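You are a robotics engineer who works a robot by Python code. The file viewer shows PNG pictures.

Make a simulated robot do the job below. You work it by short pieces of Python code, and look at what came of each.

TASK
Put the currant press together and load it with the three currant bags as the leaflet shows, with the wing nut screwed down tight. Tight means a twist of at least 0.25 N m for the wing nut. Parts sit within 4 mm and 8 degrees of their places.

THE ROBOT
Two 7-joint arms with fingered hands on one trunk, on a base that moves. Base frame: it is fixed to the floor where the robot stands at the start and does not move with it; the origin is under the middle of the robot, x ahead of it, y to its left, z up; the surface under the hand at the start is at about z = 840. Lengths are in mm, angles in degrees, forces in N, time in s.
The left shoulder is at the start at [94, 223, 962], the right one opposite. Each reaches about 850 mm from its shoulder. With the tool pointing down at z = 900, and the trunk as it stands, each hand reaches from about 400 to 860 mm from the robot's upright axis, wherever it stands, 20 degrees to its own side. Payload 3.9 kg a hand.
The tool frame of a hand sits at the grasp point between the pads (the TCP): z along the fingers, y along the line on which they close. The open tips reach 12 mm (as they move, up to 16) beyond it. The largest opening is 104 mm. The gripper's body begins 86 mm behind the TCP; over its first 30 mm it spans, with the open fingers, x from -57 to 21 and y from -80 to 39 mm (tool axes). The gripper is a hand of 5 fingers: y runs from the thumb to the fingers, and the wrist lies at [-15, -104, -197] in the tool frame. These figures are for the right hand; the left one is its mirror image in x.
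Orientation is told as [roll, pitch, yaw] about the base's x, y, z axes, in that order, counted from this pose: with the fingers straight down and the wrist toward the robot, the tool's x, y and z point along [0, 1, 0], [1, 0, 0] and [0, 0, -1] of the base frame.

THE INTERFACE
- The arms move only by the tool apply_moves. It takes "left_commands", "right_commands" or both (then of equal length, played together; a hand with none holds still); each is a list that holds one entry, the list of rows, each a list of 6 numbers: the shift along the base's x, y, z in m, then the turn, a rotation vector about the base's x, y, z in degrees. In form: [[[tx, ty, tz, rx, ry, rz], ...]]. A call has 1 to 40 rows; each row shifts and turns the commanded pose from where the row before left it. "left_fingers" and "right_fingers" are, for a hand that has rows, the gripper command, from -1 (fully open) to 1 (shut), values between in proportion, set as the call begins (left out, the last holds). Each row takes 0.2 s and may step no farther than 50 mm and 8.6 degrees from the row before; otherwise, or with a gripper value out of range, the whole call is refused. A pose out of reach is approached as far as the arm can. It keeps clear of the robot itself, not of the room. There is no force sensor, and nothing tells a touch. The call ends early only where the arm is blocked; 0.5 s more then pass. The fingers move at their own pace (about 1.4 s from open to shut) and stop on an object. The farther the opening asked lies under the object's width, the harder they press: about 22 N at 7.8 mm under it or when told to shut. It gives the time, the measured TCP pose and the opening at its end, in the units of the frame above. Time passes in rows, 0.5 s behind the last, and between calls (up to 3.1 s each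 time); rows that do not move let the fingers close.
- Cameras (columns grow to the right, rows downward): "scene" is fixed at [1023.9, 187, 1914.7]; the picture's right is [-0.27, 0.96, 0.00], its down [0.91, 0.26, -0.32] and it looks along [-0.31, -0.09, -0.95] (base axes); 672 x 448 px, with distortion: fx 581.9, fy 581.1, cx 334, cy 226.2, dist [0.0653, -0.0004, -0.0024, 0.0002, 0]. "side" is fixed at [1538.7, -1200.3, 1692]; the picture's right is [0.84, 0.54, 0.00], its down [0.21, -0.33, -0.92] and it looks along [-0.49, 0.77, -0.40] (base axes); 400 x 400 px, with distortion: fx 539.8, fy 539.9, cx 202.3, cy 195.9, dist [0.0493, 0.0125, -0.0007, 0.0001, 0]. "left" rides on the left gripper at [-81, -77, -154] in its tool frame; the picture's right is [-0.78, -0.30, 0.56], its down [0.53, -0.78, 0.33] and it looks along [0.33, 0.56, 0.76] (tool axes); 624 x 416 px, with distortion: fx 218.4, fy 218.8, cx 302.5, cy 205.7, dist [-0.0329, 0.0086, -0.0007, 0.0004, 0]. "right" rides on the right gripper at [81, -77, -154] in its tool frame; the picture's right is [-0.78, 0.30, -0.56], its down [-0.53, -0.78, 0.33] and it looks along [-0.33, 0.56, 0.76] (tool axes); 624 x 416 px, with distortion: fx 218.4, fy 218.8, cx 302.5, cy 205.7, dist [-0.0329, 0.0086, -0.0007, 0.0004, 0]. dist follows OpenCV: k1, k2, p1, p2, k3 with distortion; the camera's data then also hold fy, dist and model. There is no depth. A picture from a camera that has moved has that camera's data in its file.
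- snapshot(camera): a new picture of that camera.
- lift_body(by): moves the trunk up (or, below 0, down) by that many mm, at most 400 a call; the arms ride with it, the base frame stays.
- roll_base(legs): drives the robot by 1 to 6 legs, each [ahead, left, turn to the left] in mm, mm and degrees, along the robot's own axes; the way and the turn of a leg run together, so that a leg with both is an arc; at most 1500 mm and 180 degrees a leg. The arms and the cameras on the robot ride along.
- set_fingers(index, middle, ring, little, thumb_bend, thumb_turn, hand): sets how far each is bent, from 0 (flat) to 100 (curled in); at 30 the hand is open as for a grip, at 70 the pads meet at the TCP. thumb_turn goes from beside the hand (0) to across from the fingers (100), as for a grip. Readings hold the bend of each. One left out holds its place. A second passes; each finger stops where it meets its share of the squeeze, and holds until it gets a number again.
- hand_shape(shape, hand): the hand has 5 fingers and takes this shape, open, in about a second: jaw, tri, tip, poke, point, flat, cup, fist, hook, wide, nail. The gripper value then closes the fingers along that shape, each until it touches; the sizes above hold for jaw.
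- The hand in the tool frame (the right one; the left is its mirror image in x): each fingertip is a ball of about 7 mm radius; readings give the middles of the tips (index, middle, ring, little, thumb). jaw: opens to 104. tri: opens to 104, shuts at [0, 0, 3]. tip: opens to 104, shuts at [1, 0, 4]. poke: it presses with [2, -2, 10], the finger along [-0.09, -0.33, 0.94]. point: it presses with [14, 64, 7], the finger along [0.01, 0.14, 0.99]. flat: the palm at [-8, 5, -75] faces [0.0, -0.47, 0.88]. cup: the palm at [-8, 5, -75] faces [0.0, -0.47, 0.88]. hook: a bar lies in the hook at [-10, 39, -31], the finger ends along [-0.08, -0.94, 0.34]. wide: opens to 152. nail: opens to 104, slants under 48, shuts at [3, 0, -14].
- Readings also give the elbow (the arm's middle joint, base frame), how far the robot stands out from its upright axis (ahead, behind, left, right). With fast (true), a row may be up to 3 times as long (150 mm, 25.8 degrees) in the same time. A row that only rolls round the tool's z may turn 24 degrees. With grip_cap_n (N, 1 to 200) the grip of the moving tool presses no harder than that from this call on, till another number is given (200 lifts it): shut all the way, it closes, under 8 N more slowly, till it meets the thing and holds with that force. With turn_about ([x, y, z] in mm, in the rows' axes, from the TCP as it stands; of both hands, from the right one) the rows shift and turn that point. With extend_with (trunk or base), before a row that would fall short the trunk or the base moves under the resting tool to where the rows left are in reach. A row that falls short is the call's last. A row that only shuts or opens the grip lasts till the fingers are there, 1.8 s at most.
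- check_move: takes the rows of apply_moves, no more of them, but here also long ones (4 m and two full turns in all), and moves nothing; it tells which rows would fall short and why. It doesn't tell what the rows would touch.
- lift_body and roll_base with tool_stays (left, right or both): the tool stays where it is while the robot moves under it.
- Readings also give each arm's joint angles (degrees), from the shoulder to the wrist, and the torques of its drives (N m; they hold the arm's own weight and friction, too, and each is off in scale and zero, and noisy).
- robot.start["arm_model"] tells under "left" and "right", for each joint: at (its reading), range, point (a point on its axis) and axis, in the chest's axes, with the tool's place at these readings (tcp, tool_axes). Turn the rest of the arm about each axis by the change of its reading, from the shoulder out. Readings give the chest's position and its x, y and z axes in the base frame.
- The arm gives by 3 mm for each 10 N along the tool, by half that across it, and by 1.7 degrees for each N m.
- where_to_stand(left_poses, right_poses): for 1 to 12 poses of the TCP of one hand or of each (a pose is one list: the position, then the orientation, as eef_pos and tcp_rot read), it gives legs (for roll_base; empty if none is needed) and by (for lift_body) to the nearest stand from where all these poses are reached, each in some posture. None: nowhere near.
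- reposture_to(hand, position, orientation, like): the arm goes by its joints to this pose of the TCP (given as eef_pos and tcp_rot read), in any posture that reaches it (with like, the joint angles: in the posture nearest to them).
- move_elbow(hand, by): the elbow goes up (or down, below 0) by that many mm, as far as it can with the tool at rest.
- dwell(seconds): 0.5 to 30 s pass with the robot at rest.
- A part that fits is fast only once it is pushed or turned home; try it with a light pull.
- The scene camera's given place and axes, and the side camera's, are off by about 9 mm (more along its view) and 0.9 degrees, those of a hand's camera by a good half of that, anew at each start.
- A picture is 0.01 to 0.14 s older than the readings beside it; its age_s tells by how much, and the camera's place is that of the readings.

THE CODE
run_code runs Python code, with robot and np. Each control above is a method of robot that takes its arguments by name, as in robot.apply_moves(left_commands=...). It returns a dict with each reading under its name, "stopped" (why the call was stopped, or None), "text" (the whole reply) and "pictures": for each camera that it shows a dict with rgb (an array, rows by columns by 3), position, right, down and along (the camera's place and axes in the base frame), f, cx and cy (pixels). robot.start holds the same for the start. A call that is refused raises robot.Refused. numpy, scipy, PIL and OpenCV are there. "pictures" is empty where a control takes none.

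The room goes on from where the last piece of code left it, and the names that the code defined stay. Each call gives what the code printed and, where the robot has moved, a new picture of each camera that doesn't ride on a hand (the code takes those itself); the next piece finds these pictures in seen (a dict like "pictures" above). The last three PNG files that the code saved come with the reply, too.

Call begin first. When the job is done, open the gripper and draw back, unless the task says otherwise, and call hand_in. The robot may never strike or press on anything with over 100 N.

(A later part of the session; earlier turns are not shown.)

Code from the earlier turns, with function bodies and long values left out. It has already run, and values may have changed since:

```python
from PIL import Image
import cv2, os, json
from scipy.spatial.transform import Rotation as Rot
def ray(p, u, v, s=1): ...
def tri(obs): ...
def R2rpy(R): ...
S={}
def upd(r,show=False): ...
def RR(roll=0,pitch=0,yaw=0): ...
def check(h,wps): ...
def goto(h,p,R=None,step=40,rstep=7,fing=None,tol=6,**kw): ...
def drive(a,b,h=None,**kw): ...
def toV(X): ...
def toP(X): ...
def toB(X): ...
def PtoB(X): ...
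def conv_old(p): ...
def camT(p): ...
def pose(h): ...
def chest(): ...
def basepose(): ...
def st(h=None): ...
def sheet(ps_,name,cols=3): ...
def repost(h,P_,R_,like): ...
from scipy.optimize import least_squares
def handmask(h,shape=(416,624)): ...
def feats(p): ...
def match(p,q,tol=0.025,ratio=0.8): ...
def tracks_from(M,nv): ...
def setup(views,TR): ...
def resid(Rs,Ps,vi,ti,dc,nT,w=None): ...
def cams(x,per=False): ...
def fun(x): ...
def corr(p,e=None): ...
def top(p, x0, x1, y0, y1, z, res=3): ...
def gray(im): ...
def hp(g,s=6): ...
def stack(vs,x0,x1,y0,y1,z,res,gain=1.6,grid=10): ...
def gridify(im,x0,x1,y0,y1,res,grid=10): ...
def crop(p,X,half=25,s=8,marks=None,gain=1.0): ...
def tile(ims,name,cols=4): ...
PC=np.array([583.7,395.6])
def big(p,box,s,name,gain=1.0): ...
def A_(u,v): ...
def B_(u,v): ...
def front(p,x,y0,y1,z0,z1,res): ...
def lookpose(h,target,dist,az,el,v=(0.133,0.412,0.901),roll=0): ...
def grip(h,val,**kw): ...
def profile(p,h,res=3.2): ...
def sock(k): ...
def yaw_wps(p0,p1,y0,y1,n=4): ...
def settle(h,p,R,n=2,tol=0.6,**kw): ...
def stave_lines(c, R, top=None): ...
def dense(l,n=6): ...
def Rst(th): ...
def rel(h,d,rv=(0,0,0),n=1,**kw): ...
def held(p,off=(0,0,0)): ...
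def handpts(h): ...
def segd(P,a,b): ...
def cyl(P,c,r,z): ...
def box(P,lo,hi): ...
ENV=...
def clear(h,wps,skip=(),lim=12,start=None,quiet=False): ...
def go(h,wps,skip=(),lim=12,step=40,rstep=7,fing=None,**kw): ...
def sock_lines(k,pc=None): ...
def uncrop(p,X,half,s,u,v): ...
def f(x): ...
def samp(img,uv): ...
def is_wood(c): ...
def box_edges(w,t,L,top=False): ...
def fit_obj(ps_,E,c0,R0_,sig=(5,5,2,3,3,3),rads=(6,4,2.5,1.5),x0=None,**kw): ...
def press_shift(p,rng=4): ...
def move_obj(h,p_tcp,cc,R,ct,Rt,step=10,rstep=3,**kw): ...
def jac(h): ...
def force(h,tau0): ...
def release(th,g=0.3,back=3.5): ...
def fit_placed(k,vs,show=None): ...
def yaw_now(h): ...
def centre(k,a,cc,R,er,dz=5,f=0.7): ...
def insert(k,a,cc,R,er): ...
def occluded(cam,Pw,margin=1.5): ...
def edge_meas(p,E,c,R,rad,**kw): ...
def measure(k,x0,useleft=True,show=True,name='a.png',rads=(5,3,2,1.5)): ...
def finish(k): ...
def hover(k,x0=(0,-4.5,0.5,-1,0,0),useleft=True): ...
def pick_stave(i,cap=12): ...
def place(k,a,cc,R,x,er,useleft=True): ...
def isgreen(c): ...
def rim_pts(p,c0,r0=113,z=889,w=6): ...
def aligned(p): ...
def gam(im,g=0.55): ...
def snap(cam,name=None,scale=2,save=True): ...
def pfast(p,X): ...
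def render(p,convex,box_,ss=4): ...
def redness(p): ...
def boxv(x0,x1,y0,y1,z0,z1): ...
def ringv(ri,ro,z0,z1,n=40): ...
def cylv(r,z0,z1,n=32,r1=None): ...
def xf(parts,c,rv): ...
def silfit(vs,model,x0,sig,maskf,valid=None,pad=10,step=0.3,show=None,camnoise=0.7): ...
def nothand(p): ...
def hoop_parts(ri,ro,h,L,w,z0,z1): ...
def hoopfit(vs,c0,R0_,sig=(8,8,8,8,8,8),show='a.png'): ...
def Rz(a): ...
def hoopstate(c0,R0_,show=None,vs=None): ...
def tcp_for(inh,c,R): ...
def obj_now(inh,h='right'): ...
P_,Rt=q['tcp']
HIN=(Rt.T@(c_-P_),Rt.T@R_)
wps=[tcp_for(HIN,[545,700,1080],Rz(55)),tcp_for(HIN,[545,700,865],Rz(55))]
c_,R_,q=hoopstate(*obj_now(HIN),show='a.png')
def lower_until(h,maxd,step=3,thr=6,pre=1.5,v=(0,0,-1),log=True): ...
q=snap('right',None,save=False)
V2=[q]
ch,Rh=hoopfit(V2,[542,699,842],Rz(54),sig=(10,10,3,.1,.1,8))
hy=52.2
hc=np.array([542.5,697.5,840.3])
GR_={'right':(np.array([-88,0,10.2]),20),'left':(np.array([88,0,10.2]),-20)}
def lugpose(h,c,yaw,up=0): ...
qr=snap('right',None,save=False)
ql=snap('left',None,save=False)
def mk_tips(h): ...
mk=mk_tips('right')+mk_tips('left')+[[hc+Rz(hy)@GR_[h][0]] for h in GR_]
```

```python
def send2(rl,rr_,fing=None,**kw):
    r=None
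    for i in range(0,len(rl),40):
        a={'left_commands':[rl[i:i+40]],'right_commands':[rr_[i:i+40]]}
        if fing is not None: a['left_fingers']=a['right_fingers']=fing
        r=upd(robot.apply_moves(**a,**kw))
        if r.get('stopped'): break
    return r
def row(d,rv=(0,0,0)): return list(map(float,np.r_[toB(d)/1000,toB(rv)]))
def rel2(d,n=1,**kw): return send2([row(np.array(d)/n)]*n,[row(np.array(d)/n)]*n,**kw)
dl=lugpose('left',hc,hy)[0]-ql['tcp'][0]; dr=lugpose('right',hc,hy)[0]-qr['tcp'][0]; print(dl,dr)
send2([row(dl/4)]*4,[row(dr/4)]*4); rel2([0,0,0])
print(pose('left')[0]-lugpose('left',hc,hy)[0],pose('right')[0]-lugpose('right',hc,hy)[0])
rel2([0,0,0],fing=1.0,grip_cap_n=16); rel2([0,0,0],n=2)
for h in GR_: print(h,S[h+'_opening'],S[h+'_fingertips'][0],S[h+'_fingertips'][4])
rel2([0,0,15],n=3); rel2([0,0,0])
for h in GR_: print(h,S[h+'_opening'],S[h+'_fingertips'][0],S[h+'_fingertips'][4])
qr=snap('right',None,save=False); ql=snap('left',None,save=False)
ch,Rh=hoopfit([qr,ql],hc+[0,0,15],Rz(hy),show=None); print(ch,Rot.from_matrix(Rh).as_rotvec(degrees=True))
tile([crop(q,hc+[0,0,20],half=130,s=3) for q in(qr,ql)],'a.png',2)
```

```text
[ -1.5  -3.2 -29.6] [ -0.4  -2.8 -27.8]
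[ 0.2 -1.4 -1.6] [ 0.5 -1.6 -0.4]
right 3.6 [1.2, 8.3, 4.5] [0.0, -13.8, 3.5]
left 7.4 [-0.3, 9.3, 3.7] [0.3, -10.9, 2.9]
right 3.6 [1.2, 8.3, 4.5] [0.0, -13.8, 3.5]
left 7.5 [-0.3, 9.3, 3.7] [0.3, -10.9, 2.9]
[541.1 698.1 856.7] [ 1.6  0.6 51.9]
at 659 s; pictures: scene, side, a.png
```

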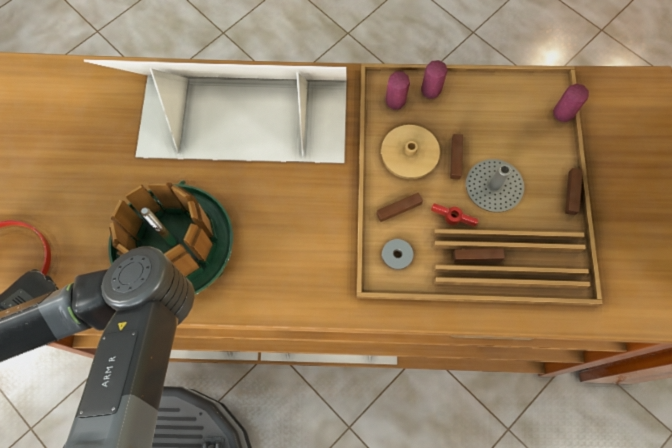

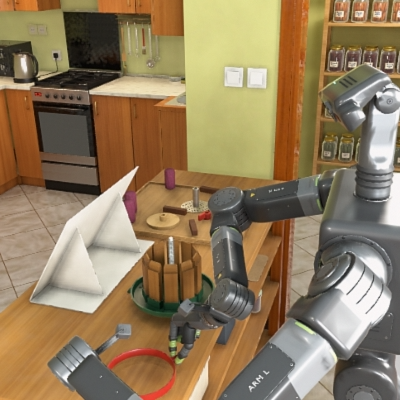

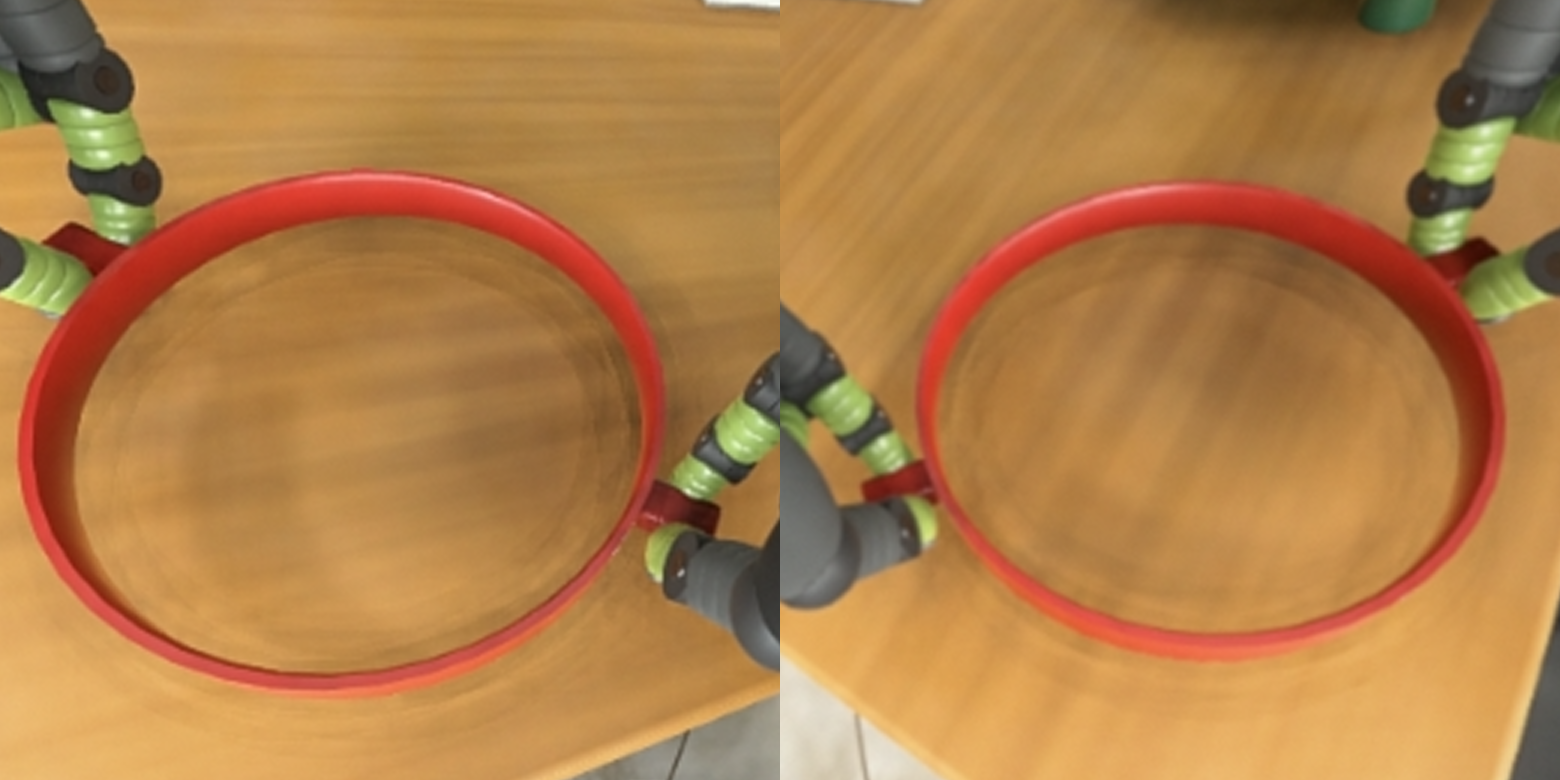

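```python
def birows(c0,R0_,c1,R1,P0,step=20,rstep=3):
    rv=Rot.from_matrix(R1@R0_.T).as_rotvec(degrees=True); d=np.array(c1)-c0
    n=int(max(1,np.ceil(np.linalg.norm(d)/step),np.ceil(np.linalg.norm(rv)/rstep))); out={}; P1={}
    for h in P0:
        pts=[c0+d*t+Rot.from_rotvec(np.radians(rv*t)).apply(P0[h]-c0) for t in np.linspace(0,1,n+1)]
        out[h]=[row(pts[i+1]-pts[i],rv/n) for i in range(n)]; P1[h]=pts[-1]
    return out,P1
def bimove(c0,R0_,wps,step=20,rstep=3,chk=True):
    P0={h:pose(h)[0] for h in('left','right')}; rows={'left':[],'right':[]}
    for c1,R1 in wps:
        o,P0=birows(np.array(c0,float),R0_,c1,R1,P0,step,rstep); c0,R0_=c1,R1
        for h in o: rows[h]+=o[h]
    if chk:
        t=robot.check_move(left_commands=[rows['left'][:40]],right_commands=[rows['right'][:40]])['text']
        if 'fall short' in t: print(t); raise Exception('reach')
    send2(rows['left'],rows['right'])
bimove(ch,Rh,[([545,690,930],Rz(58)),([575,690,1010],Rz(80)),([584,660,1075],Rz(91.2)),([584,565,1075],Rz(91.2))])
st()
b=basepose(); drive(b[0],b[1]-168); rel2([0,0,0])
def bimeas(c0,R0_,show=None):
    qr=snap('right',None,save=False); ql=snap('left',None,save=False)
    c,R=hoopfit([qr,ql],c0,R0_,show=show); print('hoop',c,R2e(R),S['left_opening'],S['right_opening']); return c,R,qr,ql
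def R2e(R): return Rot.from_matrix(R).as_euler('xyz',degrees=True)
mid=(pose('left')[0]+pose('right')[0])/2
ch,Rh,qr,ql=bimeas(mid-[0,0,13],Rz(91.2),'a.png'); st()
```

```text
left pos [ 583.6  651.  1086.7] rot [-20.3  -1.5   0.9] open 7.4 q [67.9, 37.0, -50.4, 118.2, 53.0, -89.3, 71.9] elb [ 373.6  977.7 1117.4]
right pos [ 588.3  472.3 1088. ] rot [19.8 -2.1  1.1] open 3.6 q [101.2, 48.7, -91.2, 118.0, 65.9, -63.4, 82.2] elb [ 354.   112.7 1247.4]
base [108.5 567.1   0.4] trunk [-327.0, 64.0] t 663.7
base [109.  399.5   0.8]
hoop [ 586.1  396.9 1072.9] [-1.3 -0.2 91. ] 7.0 3.6
left pos [ 583.8  485.9 1086.3] rot [-20.3  -1.4   1.2] open 7.0 q [67.8, 36.9, -50.5, 118.1, 52.8, -89.3, 71.9] elb [ 374.9  813.3 1114.9]
right pos [ 590.2  305.3 1087. ] rot [19.7 -1.9  1.4] open 3.6 q [101.2, 48.7, -91.2, 117.9, 66.0, -63.5, 82.2] elb [ 359.8  -56.9 1249.8]
base [109.  399.5   0.8] trunk [-324.0, 68.0] t 666.3
at 666 s; pictures: scene, side, a.png
```

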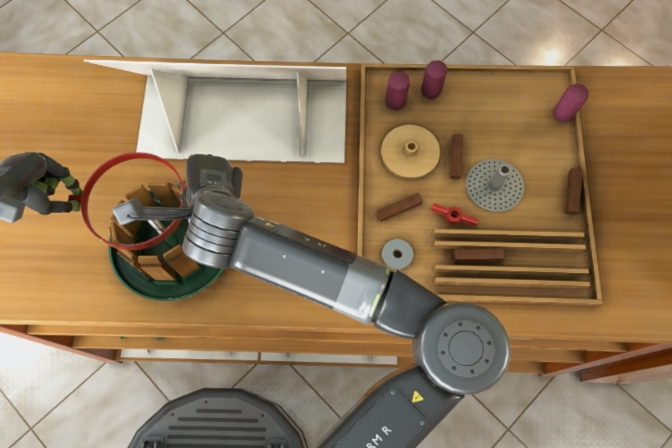

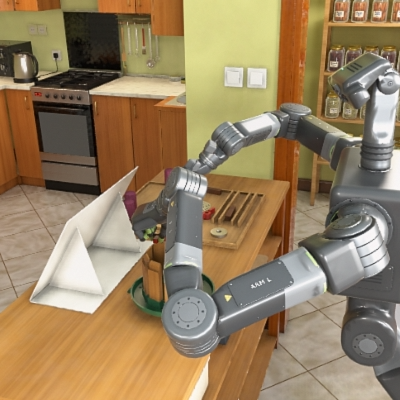

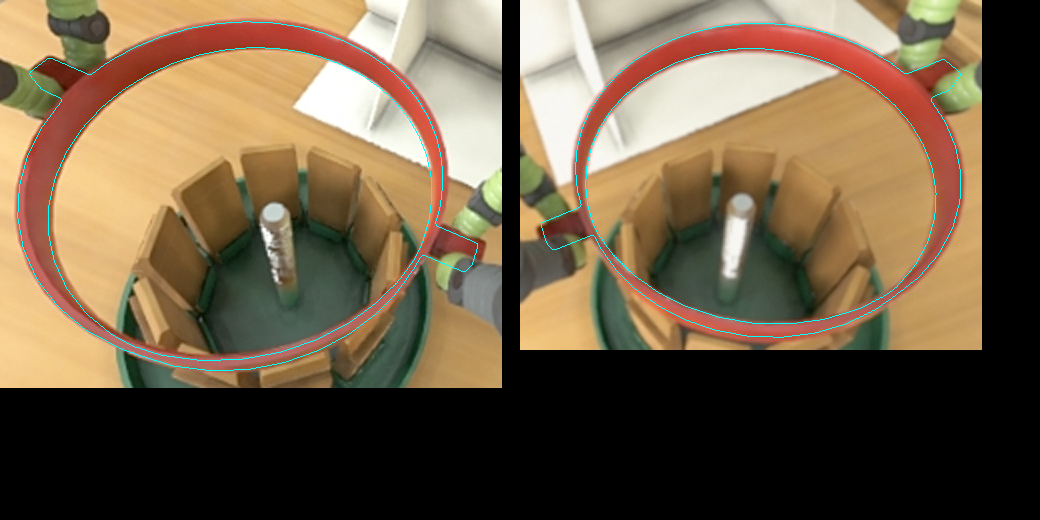

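```python
BC=np.array([584.4,395.4])
bimove(ch,Rh,[([*BC,1009],Rz(91.2))],step=10); rel2([0,0,0])
ch,Rh,qr,ql=bimeas([*BC,1009],Rz(91.2))
def circ(c,r,z,n=60): t=np.linspace(0,2*np.pi,n); return np.c_[c[0]+r*np.cos(t),c[1]+r*np.sin(t),np.full(n,z)]
mk=[circ(BC,4.5,1041.2),circ(PC,112,889)]+[stave_lines([*sock(k)[0],877.5],Rst(sock(k)[1]))[2] for k in range(10)]
tile([crop(q,[*BC,1000],half=115,s=4,marks=mk) for q in(qr,ql)],'a.png',2)
```

```text
hoop [ 584.5  398.  1009.8] [ 0.2  0.6 91.2] 7.0 3.6
at 669 s; pictures: scene, side, a.png
```

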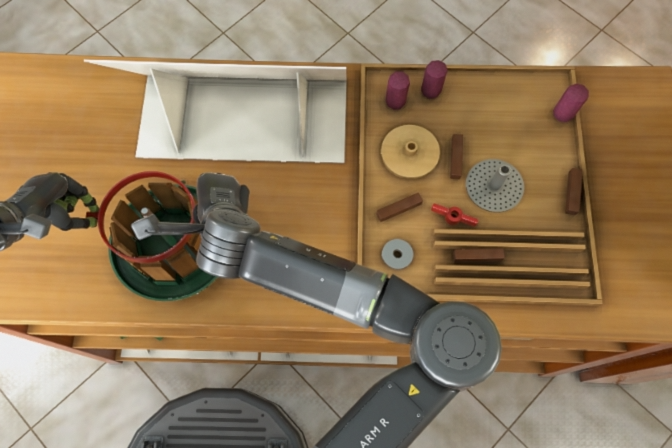

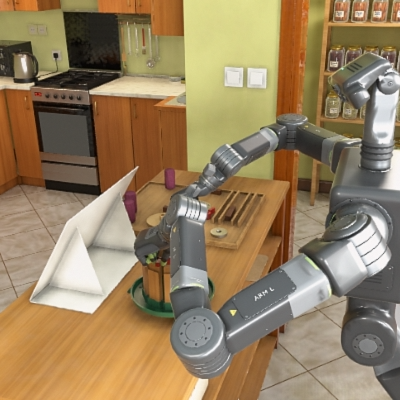

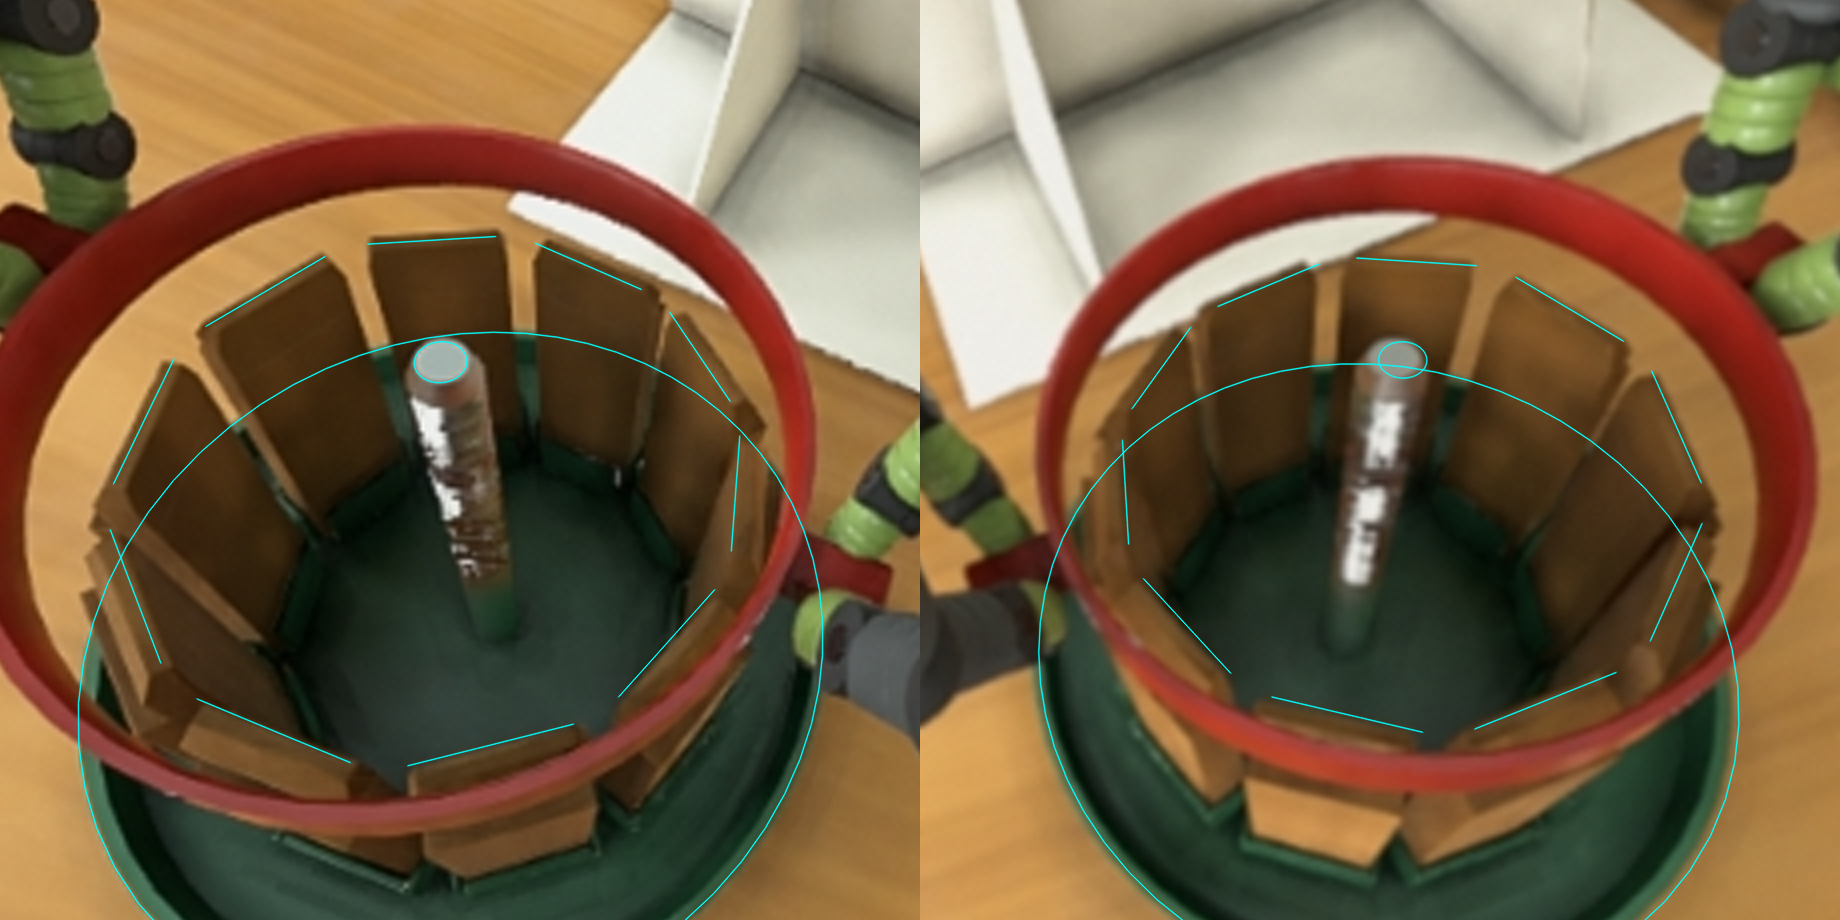

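```python
bimove(ch,Rh,[([BC[0],BC[1]+0.5,1006],Rz(91.2))],step=10,chk=False); rel2([0,0,-1.5])
t0={h:np.array(S[h+'_joint torques']) for h in GR_}; z0={h:pose(h)[0][2] for h in GR_}; d=0
for s in(4,4,4,4,3,2.5,2,2,2,2):
    rel2([0,0,-s]); d+=s; F={h:force(h,t0[h]) for h in GR_}
    print(d,[round(z0[h]-pose(h)[0][2],1) for h in GR_],F['right'],F['left'])
    if F['right'][2]+F['left'][2]>16: break
ch,Rh,qr,ql=bimeas([*BC,1004.5-d],Rz(91.2))
tile([crop(q,[*BC,985],half=115,s=4,gain=1.4) for q in(qr,ql)],'a.png',2)
```

```text
4 [np.float64(3.8), np.float64(4.1)] [ 2.1  0.6 -2.9] [ 1.3  0.7 -0.9]
8 [np.float64(7.4), np.float64(7.7)] [ 3.8 -0.3 -4.3] [ 1.1  2.4 -1.1]
12 [np.float64(10.6), np.float64(12.3)] [ 2.5 -1.  -2.7] [-0.6  3.5  0.7]
16 [np.float64(14.3), np.float64(15.1)] [ 3.3  0.6 -3.3] [ 0.6  1.3 -0.5]
19 [np.float64(18.1), np.float64(18.4)] [ 2.8 -0.6 -2.9] [ 0.5  1.9 -0.7]
21.5 [np.float64(20.2), np.float64(20.0)] [ 2.3 -0.3 -2.8] [-0.   2.6 -0. ]
23.5 [np.float64(21.7), np.float64(23.3)] [ 3.7  0.2 -3.5] [ 0.4  2.8 -0.2]
25.5 [np.float64(21.7), np.float64(24.9)] [ 2.3 -0.6  1. ] [0.8 1.7 1.4]
27.5 [np.float64(22.1), np.float64(25.2)] [ 2.1 -1.4  4.1] [0.2 2.8 4.7]
29.5 [np.float64(22.5), np.float64(25.0)] [ 3.8 -0.8  6.2] [1.3 2.1 6.1]
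hoop [584.3 395.5 982.5] [ 0.2  0.3 90.3] 7.2 4.0
at 677 s; pictures: scene, side, a.png
```

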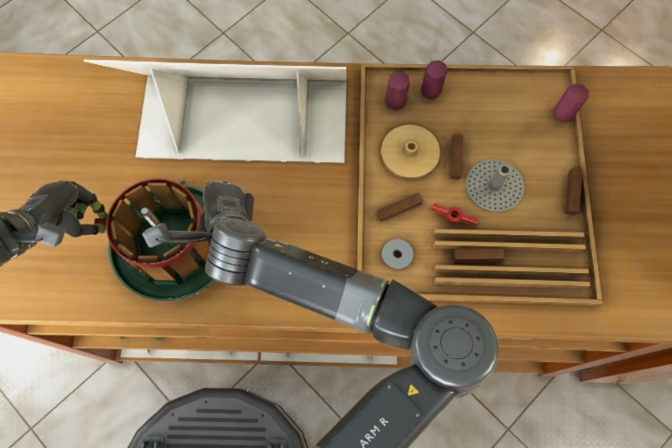

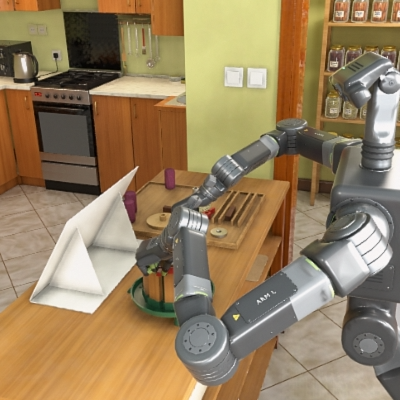

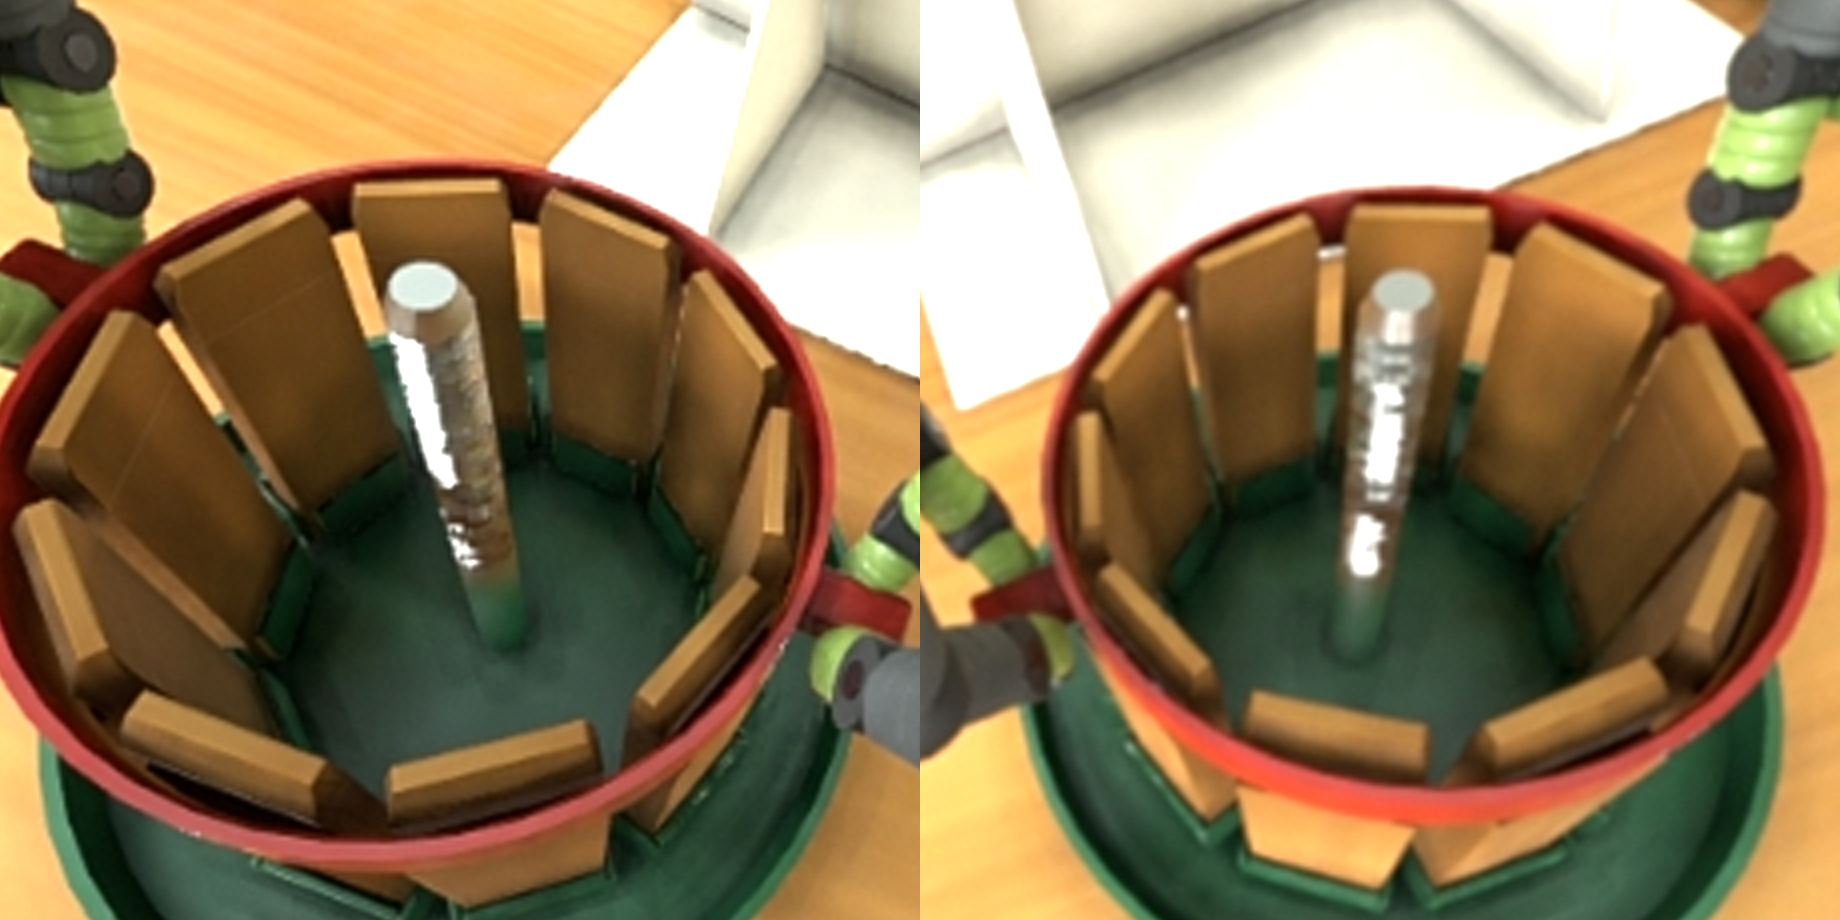

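```python
rel2([0,0,3]); rel2([0,0,0],fing=0.4); rel2([0,0,0])
send2([row([0,6,12])]*3+[row([0,15,30])]*3,[row([0,-6,12])]*3+[row([0,-15,30])]*3); rel2([0,0,0])
qr=snap('right',None,save=False); ql=snap('left',None,save=False)
ch,Rh=hoopfit([qr,ql],[*BC,982.5],Rz(91),show='a.png'); print(ch,R2e(Rh))
ENV['basket']=lambda P:np.minimum(cyl(P,PC,79,1004),box(P,[576,297,980],[592,494,1000]))
go('left',[([520,600,1230],RR(0,-10,0))])
upd(robot.hand_shape(shape='fist',hand='left'))
go('right',[([560,150,1150],RR())])
upd(robot.hand_shape(shape='tri',hand='right'))
drive(150,150,0); st()
SV=[]
for P_,r_ in [([740,-300,1030],(0,0,0)),([800,-230,1040],(0,0,40)),([690,-310,1020],(0,0,-15))]:
    go('right',[(P_,RR(*r_))],fing=0.2); rel('right',[0,0,0]); SV.append(snap('right',None,save=False))
sheet(SV,'sheet.png')
```

```text
[584. 395. 981.] [-1.7  0.5 91.7]
base [149.5 151.4  -0.2]
left pos [ 561.7  345.1 1230.2] rot [ -0.1 -10.1  -0.6] open 0.0 q [99.2, 51.2, -55.5, 125.7, 72.2, -104.7, 64.8] elb [ 379.4  621.3 1250.8]
right pos [ 596.8 -105.1 1149.9] rot [ 0.1 -0.2 -0.6] open 97.9 q [114.5, 63.3, -91.1, 118.4, 78.1, -81.6, 56.5] elb [ 315.2 -354.2 1277.3]
base [149.5 151.4  -0.2] trunk [-326.0, 66.0] t 689.0
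at 697 s; pictures: scene, side, a.png, sheet.png
```

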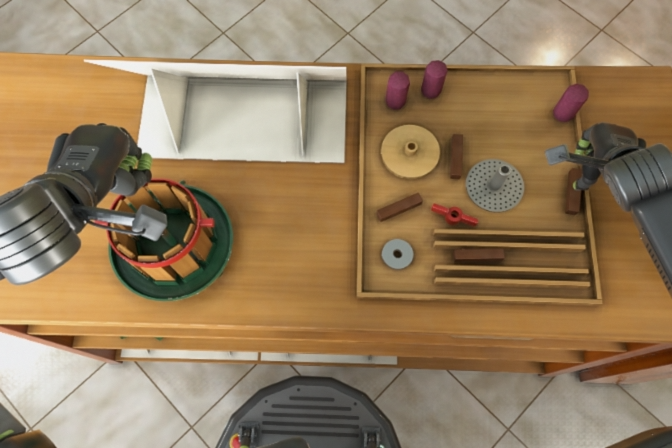

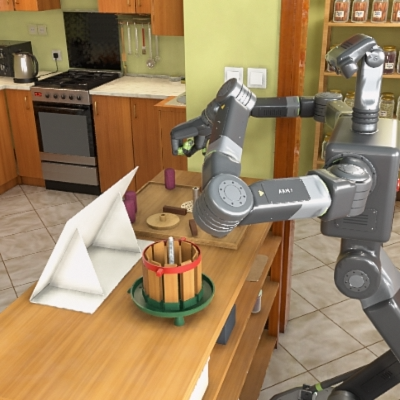

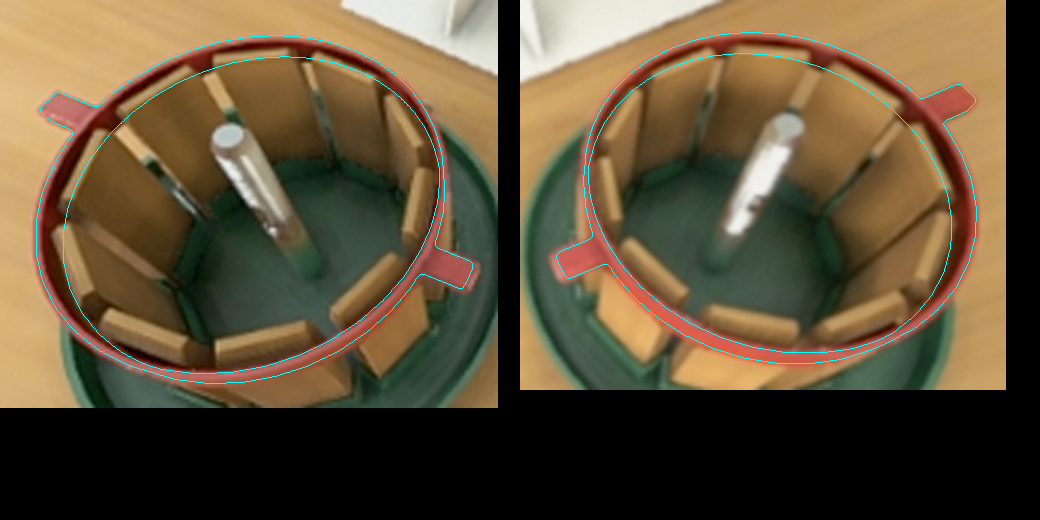

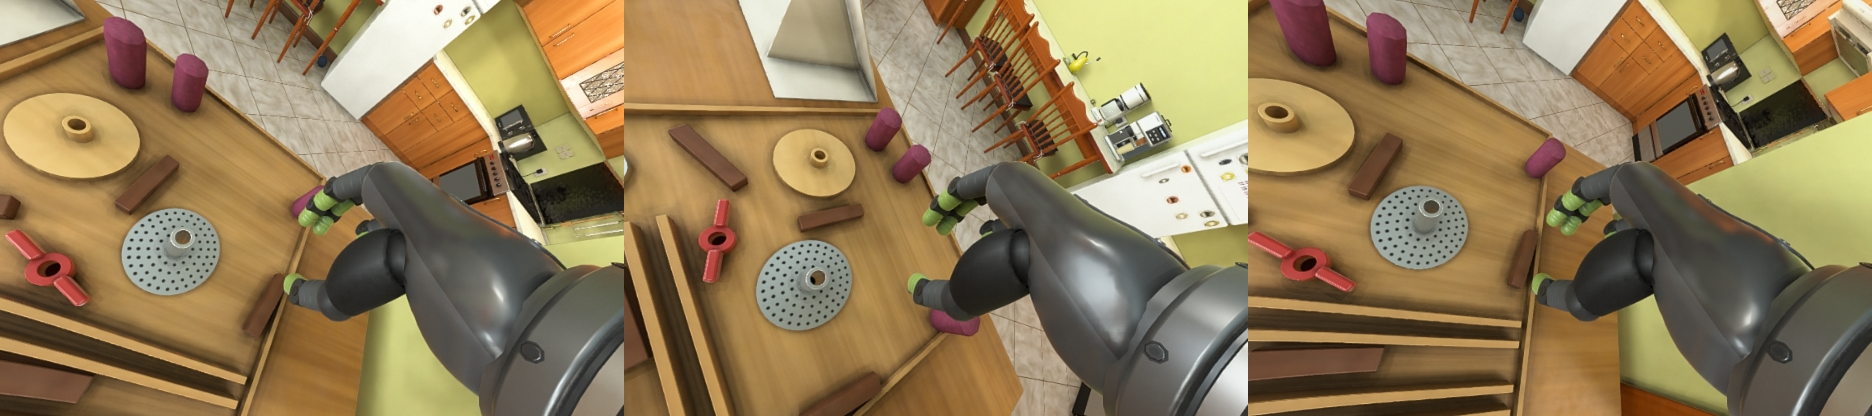

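```python
def greyness(p):
    f=p['rgb'].astype(np.float32)+4; return np.clip((f[...,2]/f[...,0]-0.55)/0.3,0,1)*np.clip((f[...,1]/f[...,0]-0.7)/0.15,0,1)
Xt,e=tri([(SV[0],181.5,237),(SV[1],817-624,277.5),(SV[2],1431-1248,207.5)]); print(Xt,e)
xs=silfit(SV,lambda x:xf([cylv(x[3],0,x[4],48)],x[:3],[0,0,0]),[Xt[0],Xt[1],848.5,56.5,3],[5,5,3,3,2],greyness,pad=4); print(xs)
Image.fromarray(np.hstack([gridify(top(v,Xt[0]-20,Xt[0]+20,Xt[1]-20,Xt[1]+20,Xt[2],12),Xt[0]-20,Xt[0]+20,Xt[1]-20,Xt[1]+20,12,5) for v in SV])).save('a.png')
for z in(850,851,852,853,854,855):
    G=np.array([hp(gray(top(v,Xt[0]-40,Xt[0]+40,Xt[1]-40,Xt[1]+40,z,3))) for v in SV]); print(z,round(float((G.mean(0)**2).mean()*1000),1),end='; ')
```

```text
[ 732.6 -213.2  916.7] [0.5, 0.3, 0.5]
[ 732.3 -213.2  845.    56.6    3.7]
850 27.8; 851 27.5; 852 27.1; 853 26.5; 854 25.9; 855 25.1;
at 697 s; pictures: a.png
```

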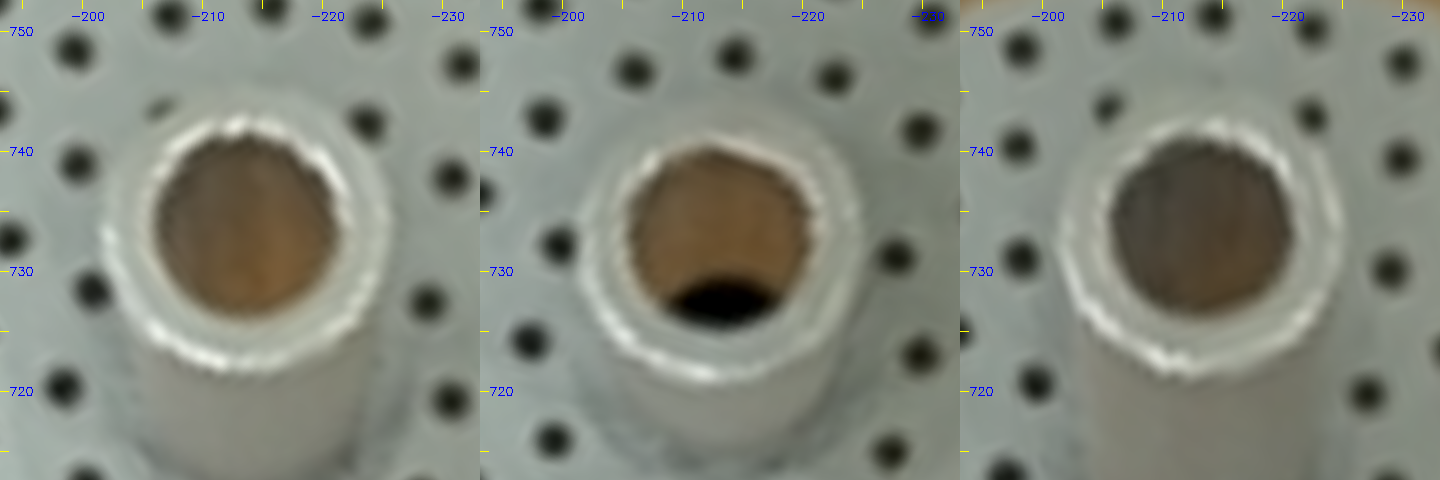

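```python
go('right',[([732.5,-213.2,1000],RR())],fing=0.15)
goto('right',[732.5,-213.2,945],RR(),step=20); rel('right',[0,0,0])
p=snap('right',None,save=False)
SIEVE=[cylv(56.6,0,3.7,48)]
def nothand2(p):
    m=np.ones(p['rgb'].shape[:2],np.uint8)
    poly=np.array([[283,262],[283,305],[330,322],[410,295],[470,416],[624,416],[624,240],[400,150],[350,160],[290,200],[292,240],[330,245],[335,265]])
    if p['hand']=='left': poly=poly*[-1,1]+[612,0]
    cv2.fillPoly(m,[poly],0); return m
xs=silfit([p],lambda x:xf(SIEVE+[cylv(11.6,0,73)],x[:3],[0,0,0]),[732.5,-213.2,847.5],[5,5,0.3],greyness,valid=nothand2,pad=4,show='b.png'); print(xs,p['tcp'][0])
rel('right',np.array([xs[0],xs[1],915.5])-p['tcp'][0],n=4); rel('right',[0,0,0]); tau0=np.array(S['right_joint torques'])
q0=snap('right',None,save=False)
grip('right',1.0,grip_cap_n=14); print(S['right_opening'],S['right_fingertips'],pose('right')[0])
rel('right',[0,0,20],n=4); rel('right',[0,0,0],n=3); print(S['right_opening'],S['right_fingertips'],force('right',tau0))
q1=snap('right',None,save=False)
tile([crop(q,q['tcp'][0]+[0,0,-30],half=80,s=4,gain=1.2) for q in(q0,q1)],'a.png',2)
```

```text
[ 732.9 -214.2  846. ] [ 732.5 -213.4  943.2]
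14.0 [[7.8, 12.9, 3.6], [-8.2, 12.2, 4.0], [-24.9, -6.9, -60.8], [-36.3, -7.5, -65.5], [0.2, -16.9, 3.3]] [ 732.4 -212.9  915.9]
12.6 [[7.7, 12.0, 3.5], [-8.8, 12.2, 4.3], [-25.2, -3.2, -65.7], [-37.2, -5.0, -70.9], [0.2, -16.9, 3.3]] [-1.4  0.3 -2. ]
at 705 s; pictures: scene, side, b.png, a.png
```

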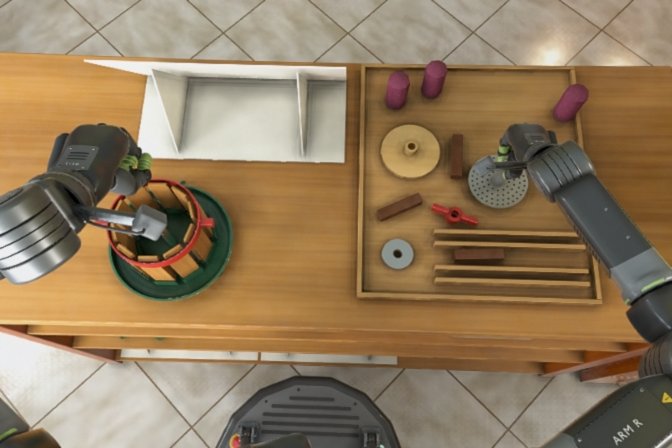

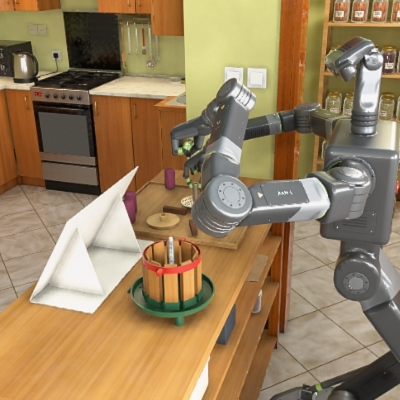

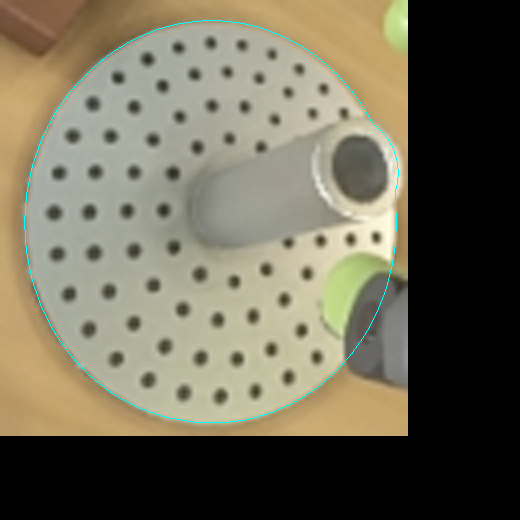

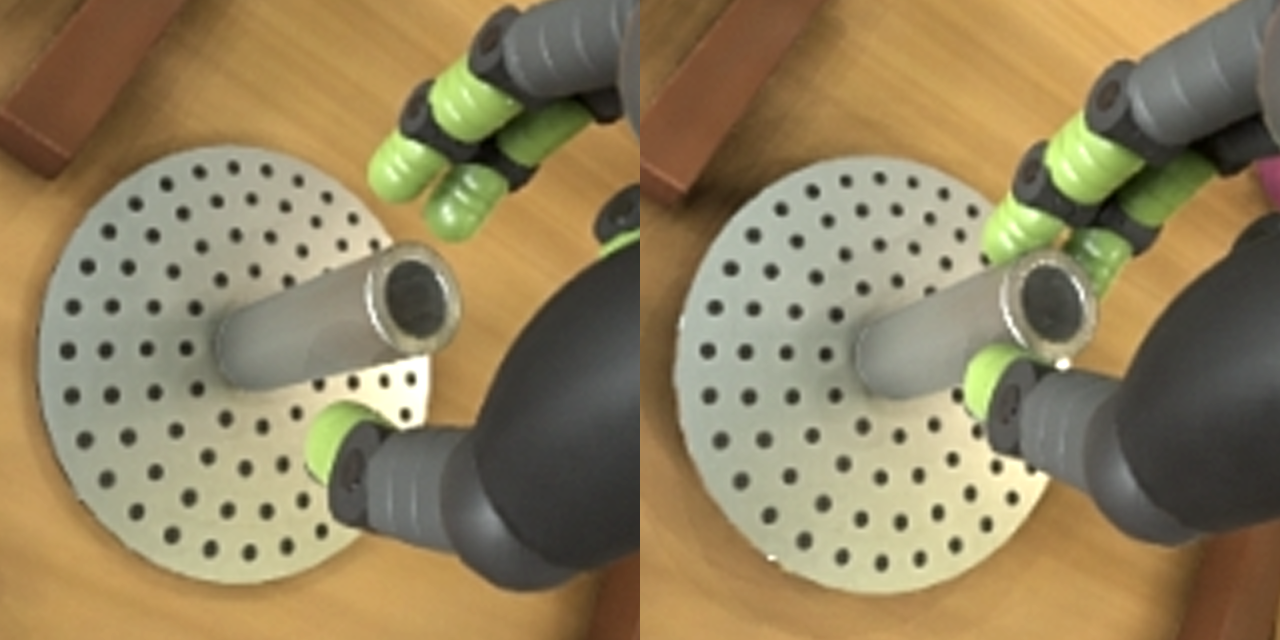

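```python
def holes(p,c,R,rmax=53):
    g=cv2.resize(gray(p['rgb']),None,fx=3,fy=3,interpolation=cv2.INTER_CUBIC); bg=cv2.medianBlur(np.clip(g,0,255).astype(np.uint8),31).astype(np.float32)
    d=np.clip(1-g/np.maximum(bg,1),0,1); n,lab,stt,cen=cv2.connectedComponentsWithStats((d>0.35).astype(np.uint8)); out=[]
    for i in range(1,n):
        if not 15<stt[i,4]<260 or max(stt[i,2],stt[i,3])>22: continue
        ys,xs_=np.where(lab==i); w=d[ys,xs_]; uv=(np.array([xs_@w,ys@w])/w.sum()+0.5)/3-0.5
        dd=ray(p,*uv); t=((c-p['position'])@R[:,2])/(dd@R[:,2]); o=R.T@(p['position']+t*dd-c)
        if t>0 and 15<np.hypot(*o[:2])<rmax: out.append((uv,o))
    return np.array([o[0] for o in out]),np.array([o[1] for o in out])
xs=silfit([q0],lambda x:xf(SIEVE+[cylv(11.6,0,73)],x[:3],[0,0,0]),[732.5,-213.2,847],[5,5,1],greyness,valid=nothand2,pad=4); print(xs)
_,HOLES=holes(q0,xs+[0,0,3.7],np.eye(3)); HOLES[:,2]=3.7; print(len(HOLES),np.sort(np.round(np.hypot(*HOLES[:,:2].T),1))[::4])
def sievefit(p,c0,R0_):
    c,R=np.array(c0,float),R0_
    uv,_=holes(p,c+R[:,2]*3.7,R,56)
    for gate in(4,3,1.5):
        pj=pfast(p,c+HOLES@R.T); D=np.linalg.norm(pj[:,None]-uv[None],axis=2); j=D.argmin(1); ok=D.min(1)<gate
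        s=least_squares(lambda x:(pfast(p,c+x[:3]+HOLES[ok]@(Rot.from_rotvec(np.radians(x[3:])).as_matrix()@R).T)-uv[j[ok]]).ravel(),np.zeros(6),loss='soft_l1',f_scale=0.3)
        c=c+s.x[:3]; R=Rot.from_rotvec(np.radians(s.x[3:])).as_matrix()@R
    P_,Rt=p['tcp']; print('sieve',c,R2e(R),'n',ok.sum(),'rms',round(s.fun.std(),2),'in hand',Rt.T@(c-P_)); return c,R
P_,Rt=q0['tcp']; SIN=(Rt.T@(xs-P_)+[0,-2,0],Rt.T)
P_,Rt=q1['tcp']; c_,R_=sievefit(q1,P_+Rt@SIN[0],Rt@SIN[1]); SIN=(Rt.T@(c_-P_),Rt.T@R_)
rel('right',[0,0,130],n=6)
go('right',[([600,-50,1140],RR())],step=30)
go('left',[([540,520,1230],RR(0,-15,-20))])
drive(130,300,0)
Pl,Rl=lookpose('left',[*BC,1040],300,-65,8); go('left',[(Pl+[0,40,40],Rl),(Pl,Rl)])
SP=np.array([584.7,395.2,1041.2])
go('right',[tcp_for(SIN,SP+[0,0,30],np.eye(3)),tcp_for(SIN,SP+[0,0,10],np.eye(3))],step=25); rel('right',[0,0,0])
qr=snap('right',None,save=False); ql=snap('left',None,save=False)
P_,Rt=qr['tcp']; c_,R_=sievefit(qr,P_+Rt@SIN[0],Rt@SIN[1])
mk=[c_+circ([0,0],56.6,0)@R_.T,c_+circ([0,0],11.6,73)@R_.T,circ(SP,4.5,SP[2]),circ(PC,112,889),circ(BC,76.5,999),np.array([c_,c_-R_[:,2]*20])]
tile([crop(q,SP+[0,0,10],half=90,s=5,marks=mk) for q in(qr,ql)],'a.png',2)
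```

```text
[ 733.6 -214.1  844.6]
67 [20.1 20.7 20.9 30.4 30.8 31.1 40.5 40.8 41.  41.4 41.5 49.7 49.8 49.9 50.3 50.5 50.6]
sieve [ 733.5 -216.2  865. ] [-0.7  0.8 -2.9] n 59 rms 0.08 in hand [-3.1 -0.6 72.2]
base [131.6 304.    0. ]
SHORT left [-30.   61.5  80.8] 17.8 [74.8, 91.6, -74.4, 107.7, 163.6, -30.8, -73.0]
Traceback (most recent call last):
  File "code78", line 27, in <module>
    Pl,Rl=lookpose('left',[*BC,1040],300,-65,8); go('left',[(Pl+[0,40,40],Rl),(Pl,Rl)])
                                                 ~~^^^^^^^^^^^^^^^^^^^^^^^^^^^^^^^^^^^^
  File "code36", line 41, in go
    if np.linalg.norm(e)>8 or er>3: print('SHORT',h,e,round(er,1),S[h+'_joint angles']); raise Exception('short')
                                                                                         ^^^^^^^^^^^^^^^^^^^^^^^^
Exception: short
at 715 s; pictures: scene, side
```

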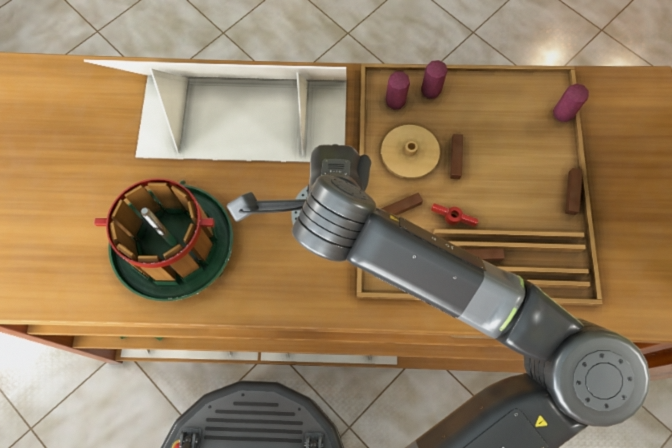

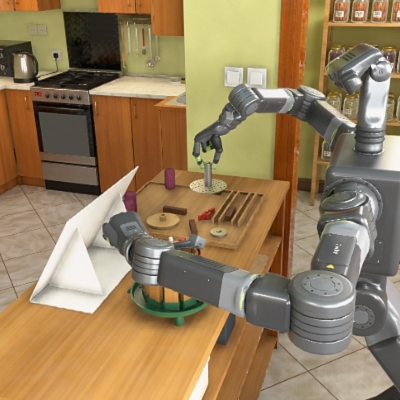

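```python
x_=silfit([q0],lambda x:xf([cylv(x[2],0,3.7,48),cylv(11.6,0,73)],[x[0],x[1],847.8],[0,0,0]),[732.5,-213.2,56],[5,5,3],greyness,valid=nothand2,pad=4); print(x_)
xs=np.array([x_[0],x_[1],847.8]); _,HOLES=holes(q0,xs+[0,0,3.7],np.eye(3)); HOLES[:,2]=3.7
rr_=np.hypot(*HOLES[:,:2].T); ring=np.round(rr_/10).astype(int)
s=least_squares(lambda x:np.hypot(HOLES[:,0]-x[0],HOLES[:,1]-x[1])-x[ring],[0,0,20,30,40,50]); print(s.x,s.fun.std()); HOLES[:,:2]-=s.x[:2]; xs[:2]+=s.x[:2]
P_,Rt=q0['tcp']; SIN=(Rt.T@(xs-P_)+[0,-2,0],Rt.T)
P_,Rt=q1['tcp']; c_,R_=sievefit(q1,P_+Rt@SIN[0],Rt@SIN[1]); SIN=(Rt.T@(c_-P_),Rt.T@R_)
VTOP=(0.2,0.75,0.63)
Pl,Rl=lookpose('left',[*BC,1040],300,-70,12,v=VTOP); print(Pl,R2rpy(Rl)); print(check('left',[(Pl,Rl)]).split('left fingertips')[0])
go('left',[(Pl,Rl)])
SP=np.array([584.7,395.2,1041.2])
go('right',[tcp_for(SIN,SP+[0,0,30],np.eye(3)),tcp_for(SIN,SP+[0,0,10],np.eye(3))],step=25); rel('right',[0,0,0])
def sievemeas():
    global qr,ql
    qr=snap('right',None,save=False); ql=snap('left',None,save=False)
    P_,Rt=qr['tcp']; c_,R_=sievefit(qr,P_+Rt@SIN[0],Rt@SIN[1])
    mk=[c_+circ([0,0],56,0)@R_.T,c_+circ([0,0],11.6,73)@R_.T,circ(SP,4.5,SP[2]),circ(PC,112,889),circ(BC,76.5,999),np.array([c_,c_-R_[:,2]*20])]
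    tile([crop(q,SP+[0,0,10],half=90,s=5,marks=mk) for q in(qr,ql)],'a.png',2); return c_,R_
c_,R_=sievemeas()
```

```text
[ 732.3 -212.5   55.4]
[-0.3 -0.4 20.2 30.3 40.6 49.3] 0.5899882877964105
sieve [ 731.9 -214.9  868.3] [-0.7  0.8 -2.9] n 59 rms 0.08 in hand [-1.9 -2.2 68.9]
[ 626.6  594.9 1002. ] [  0.  -27.8 -58.2]
every row is in reach

sieve [ 588.2  396.  1050.7] [ 0.3 -0.2 -0.7] n 60 rms 0.1 in hand [-1.3 -1.9 68.3]
at 721 s; pictures: scene, side, a.png
```

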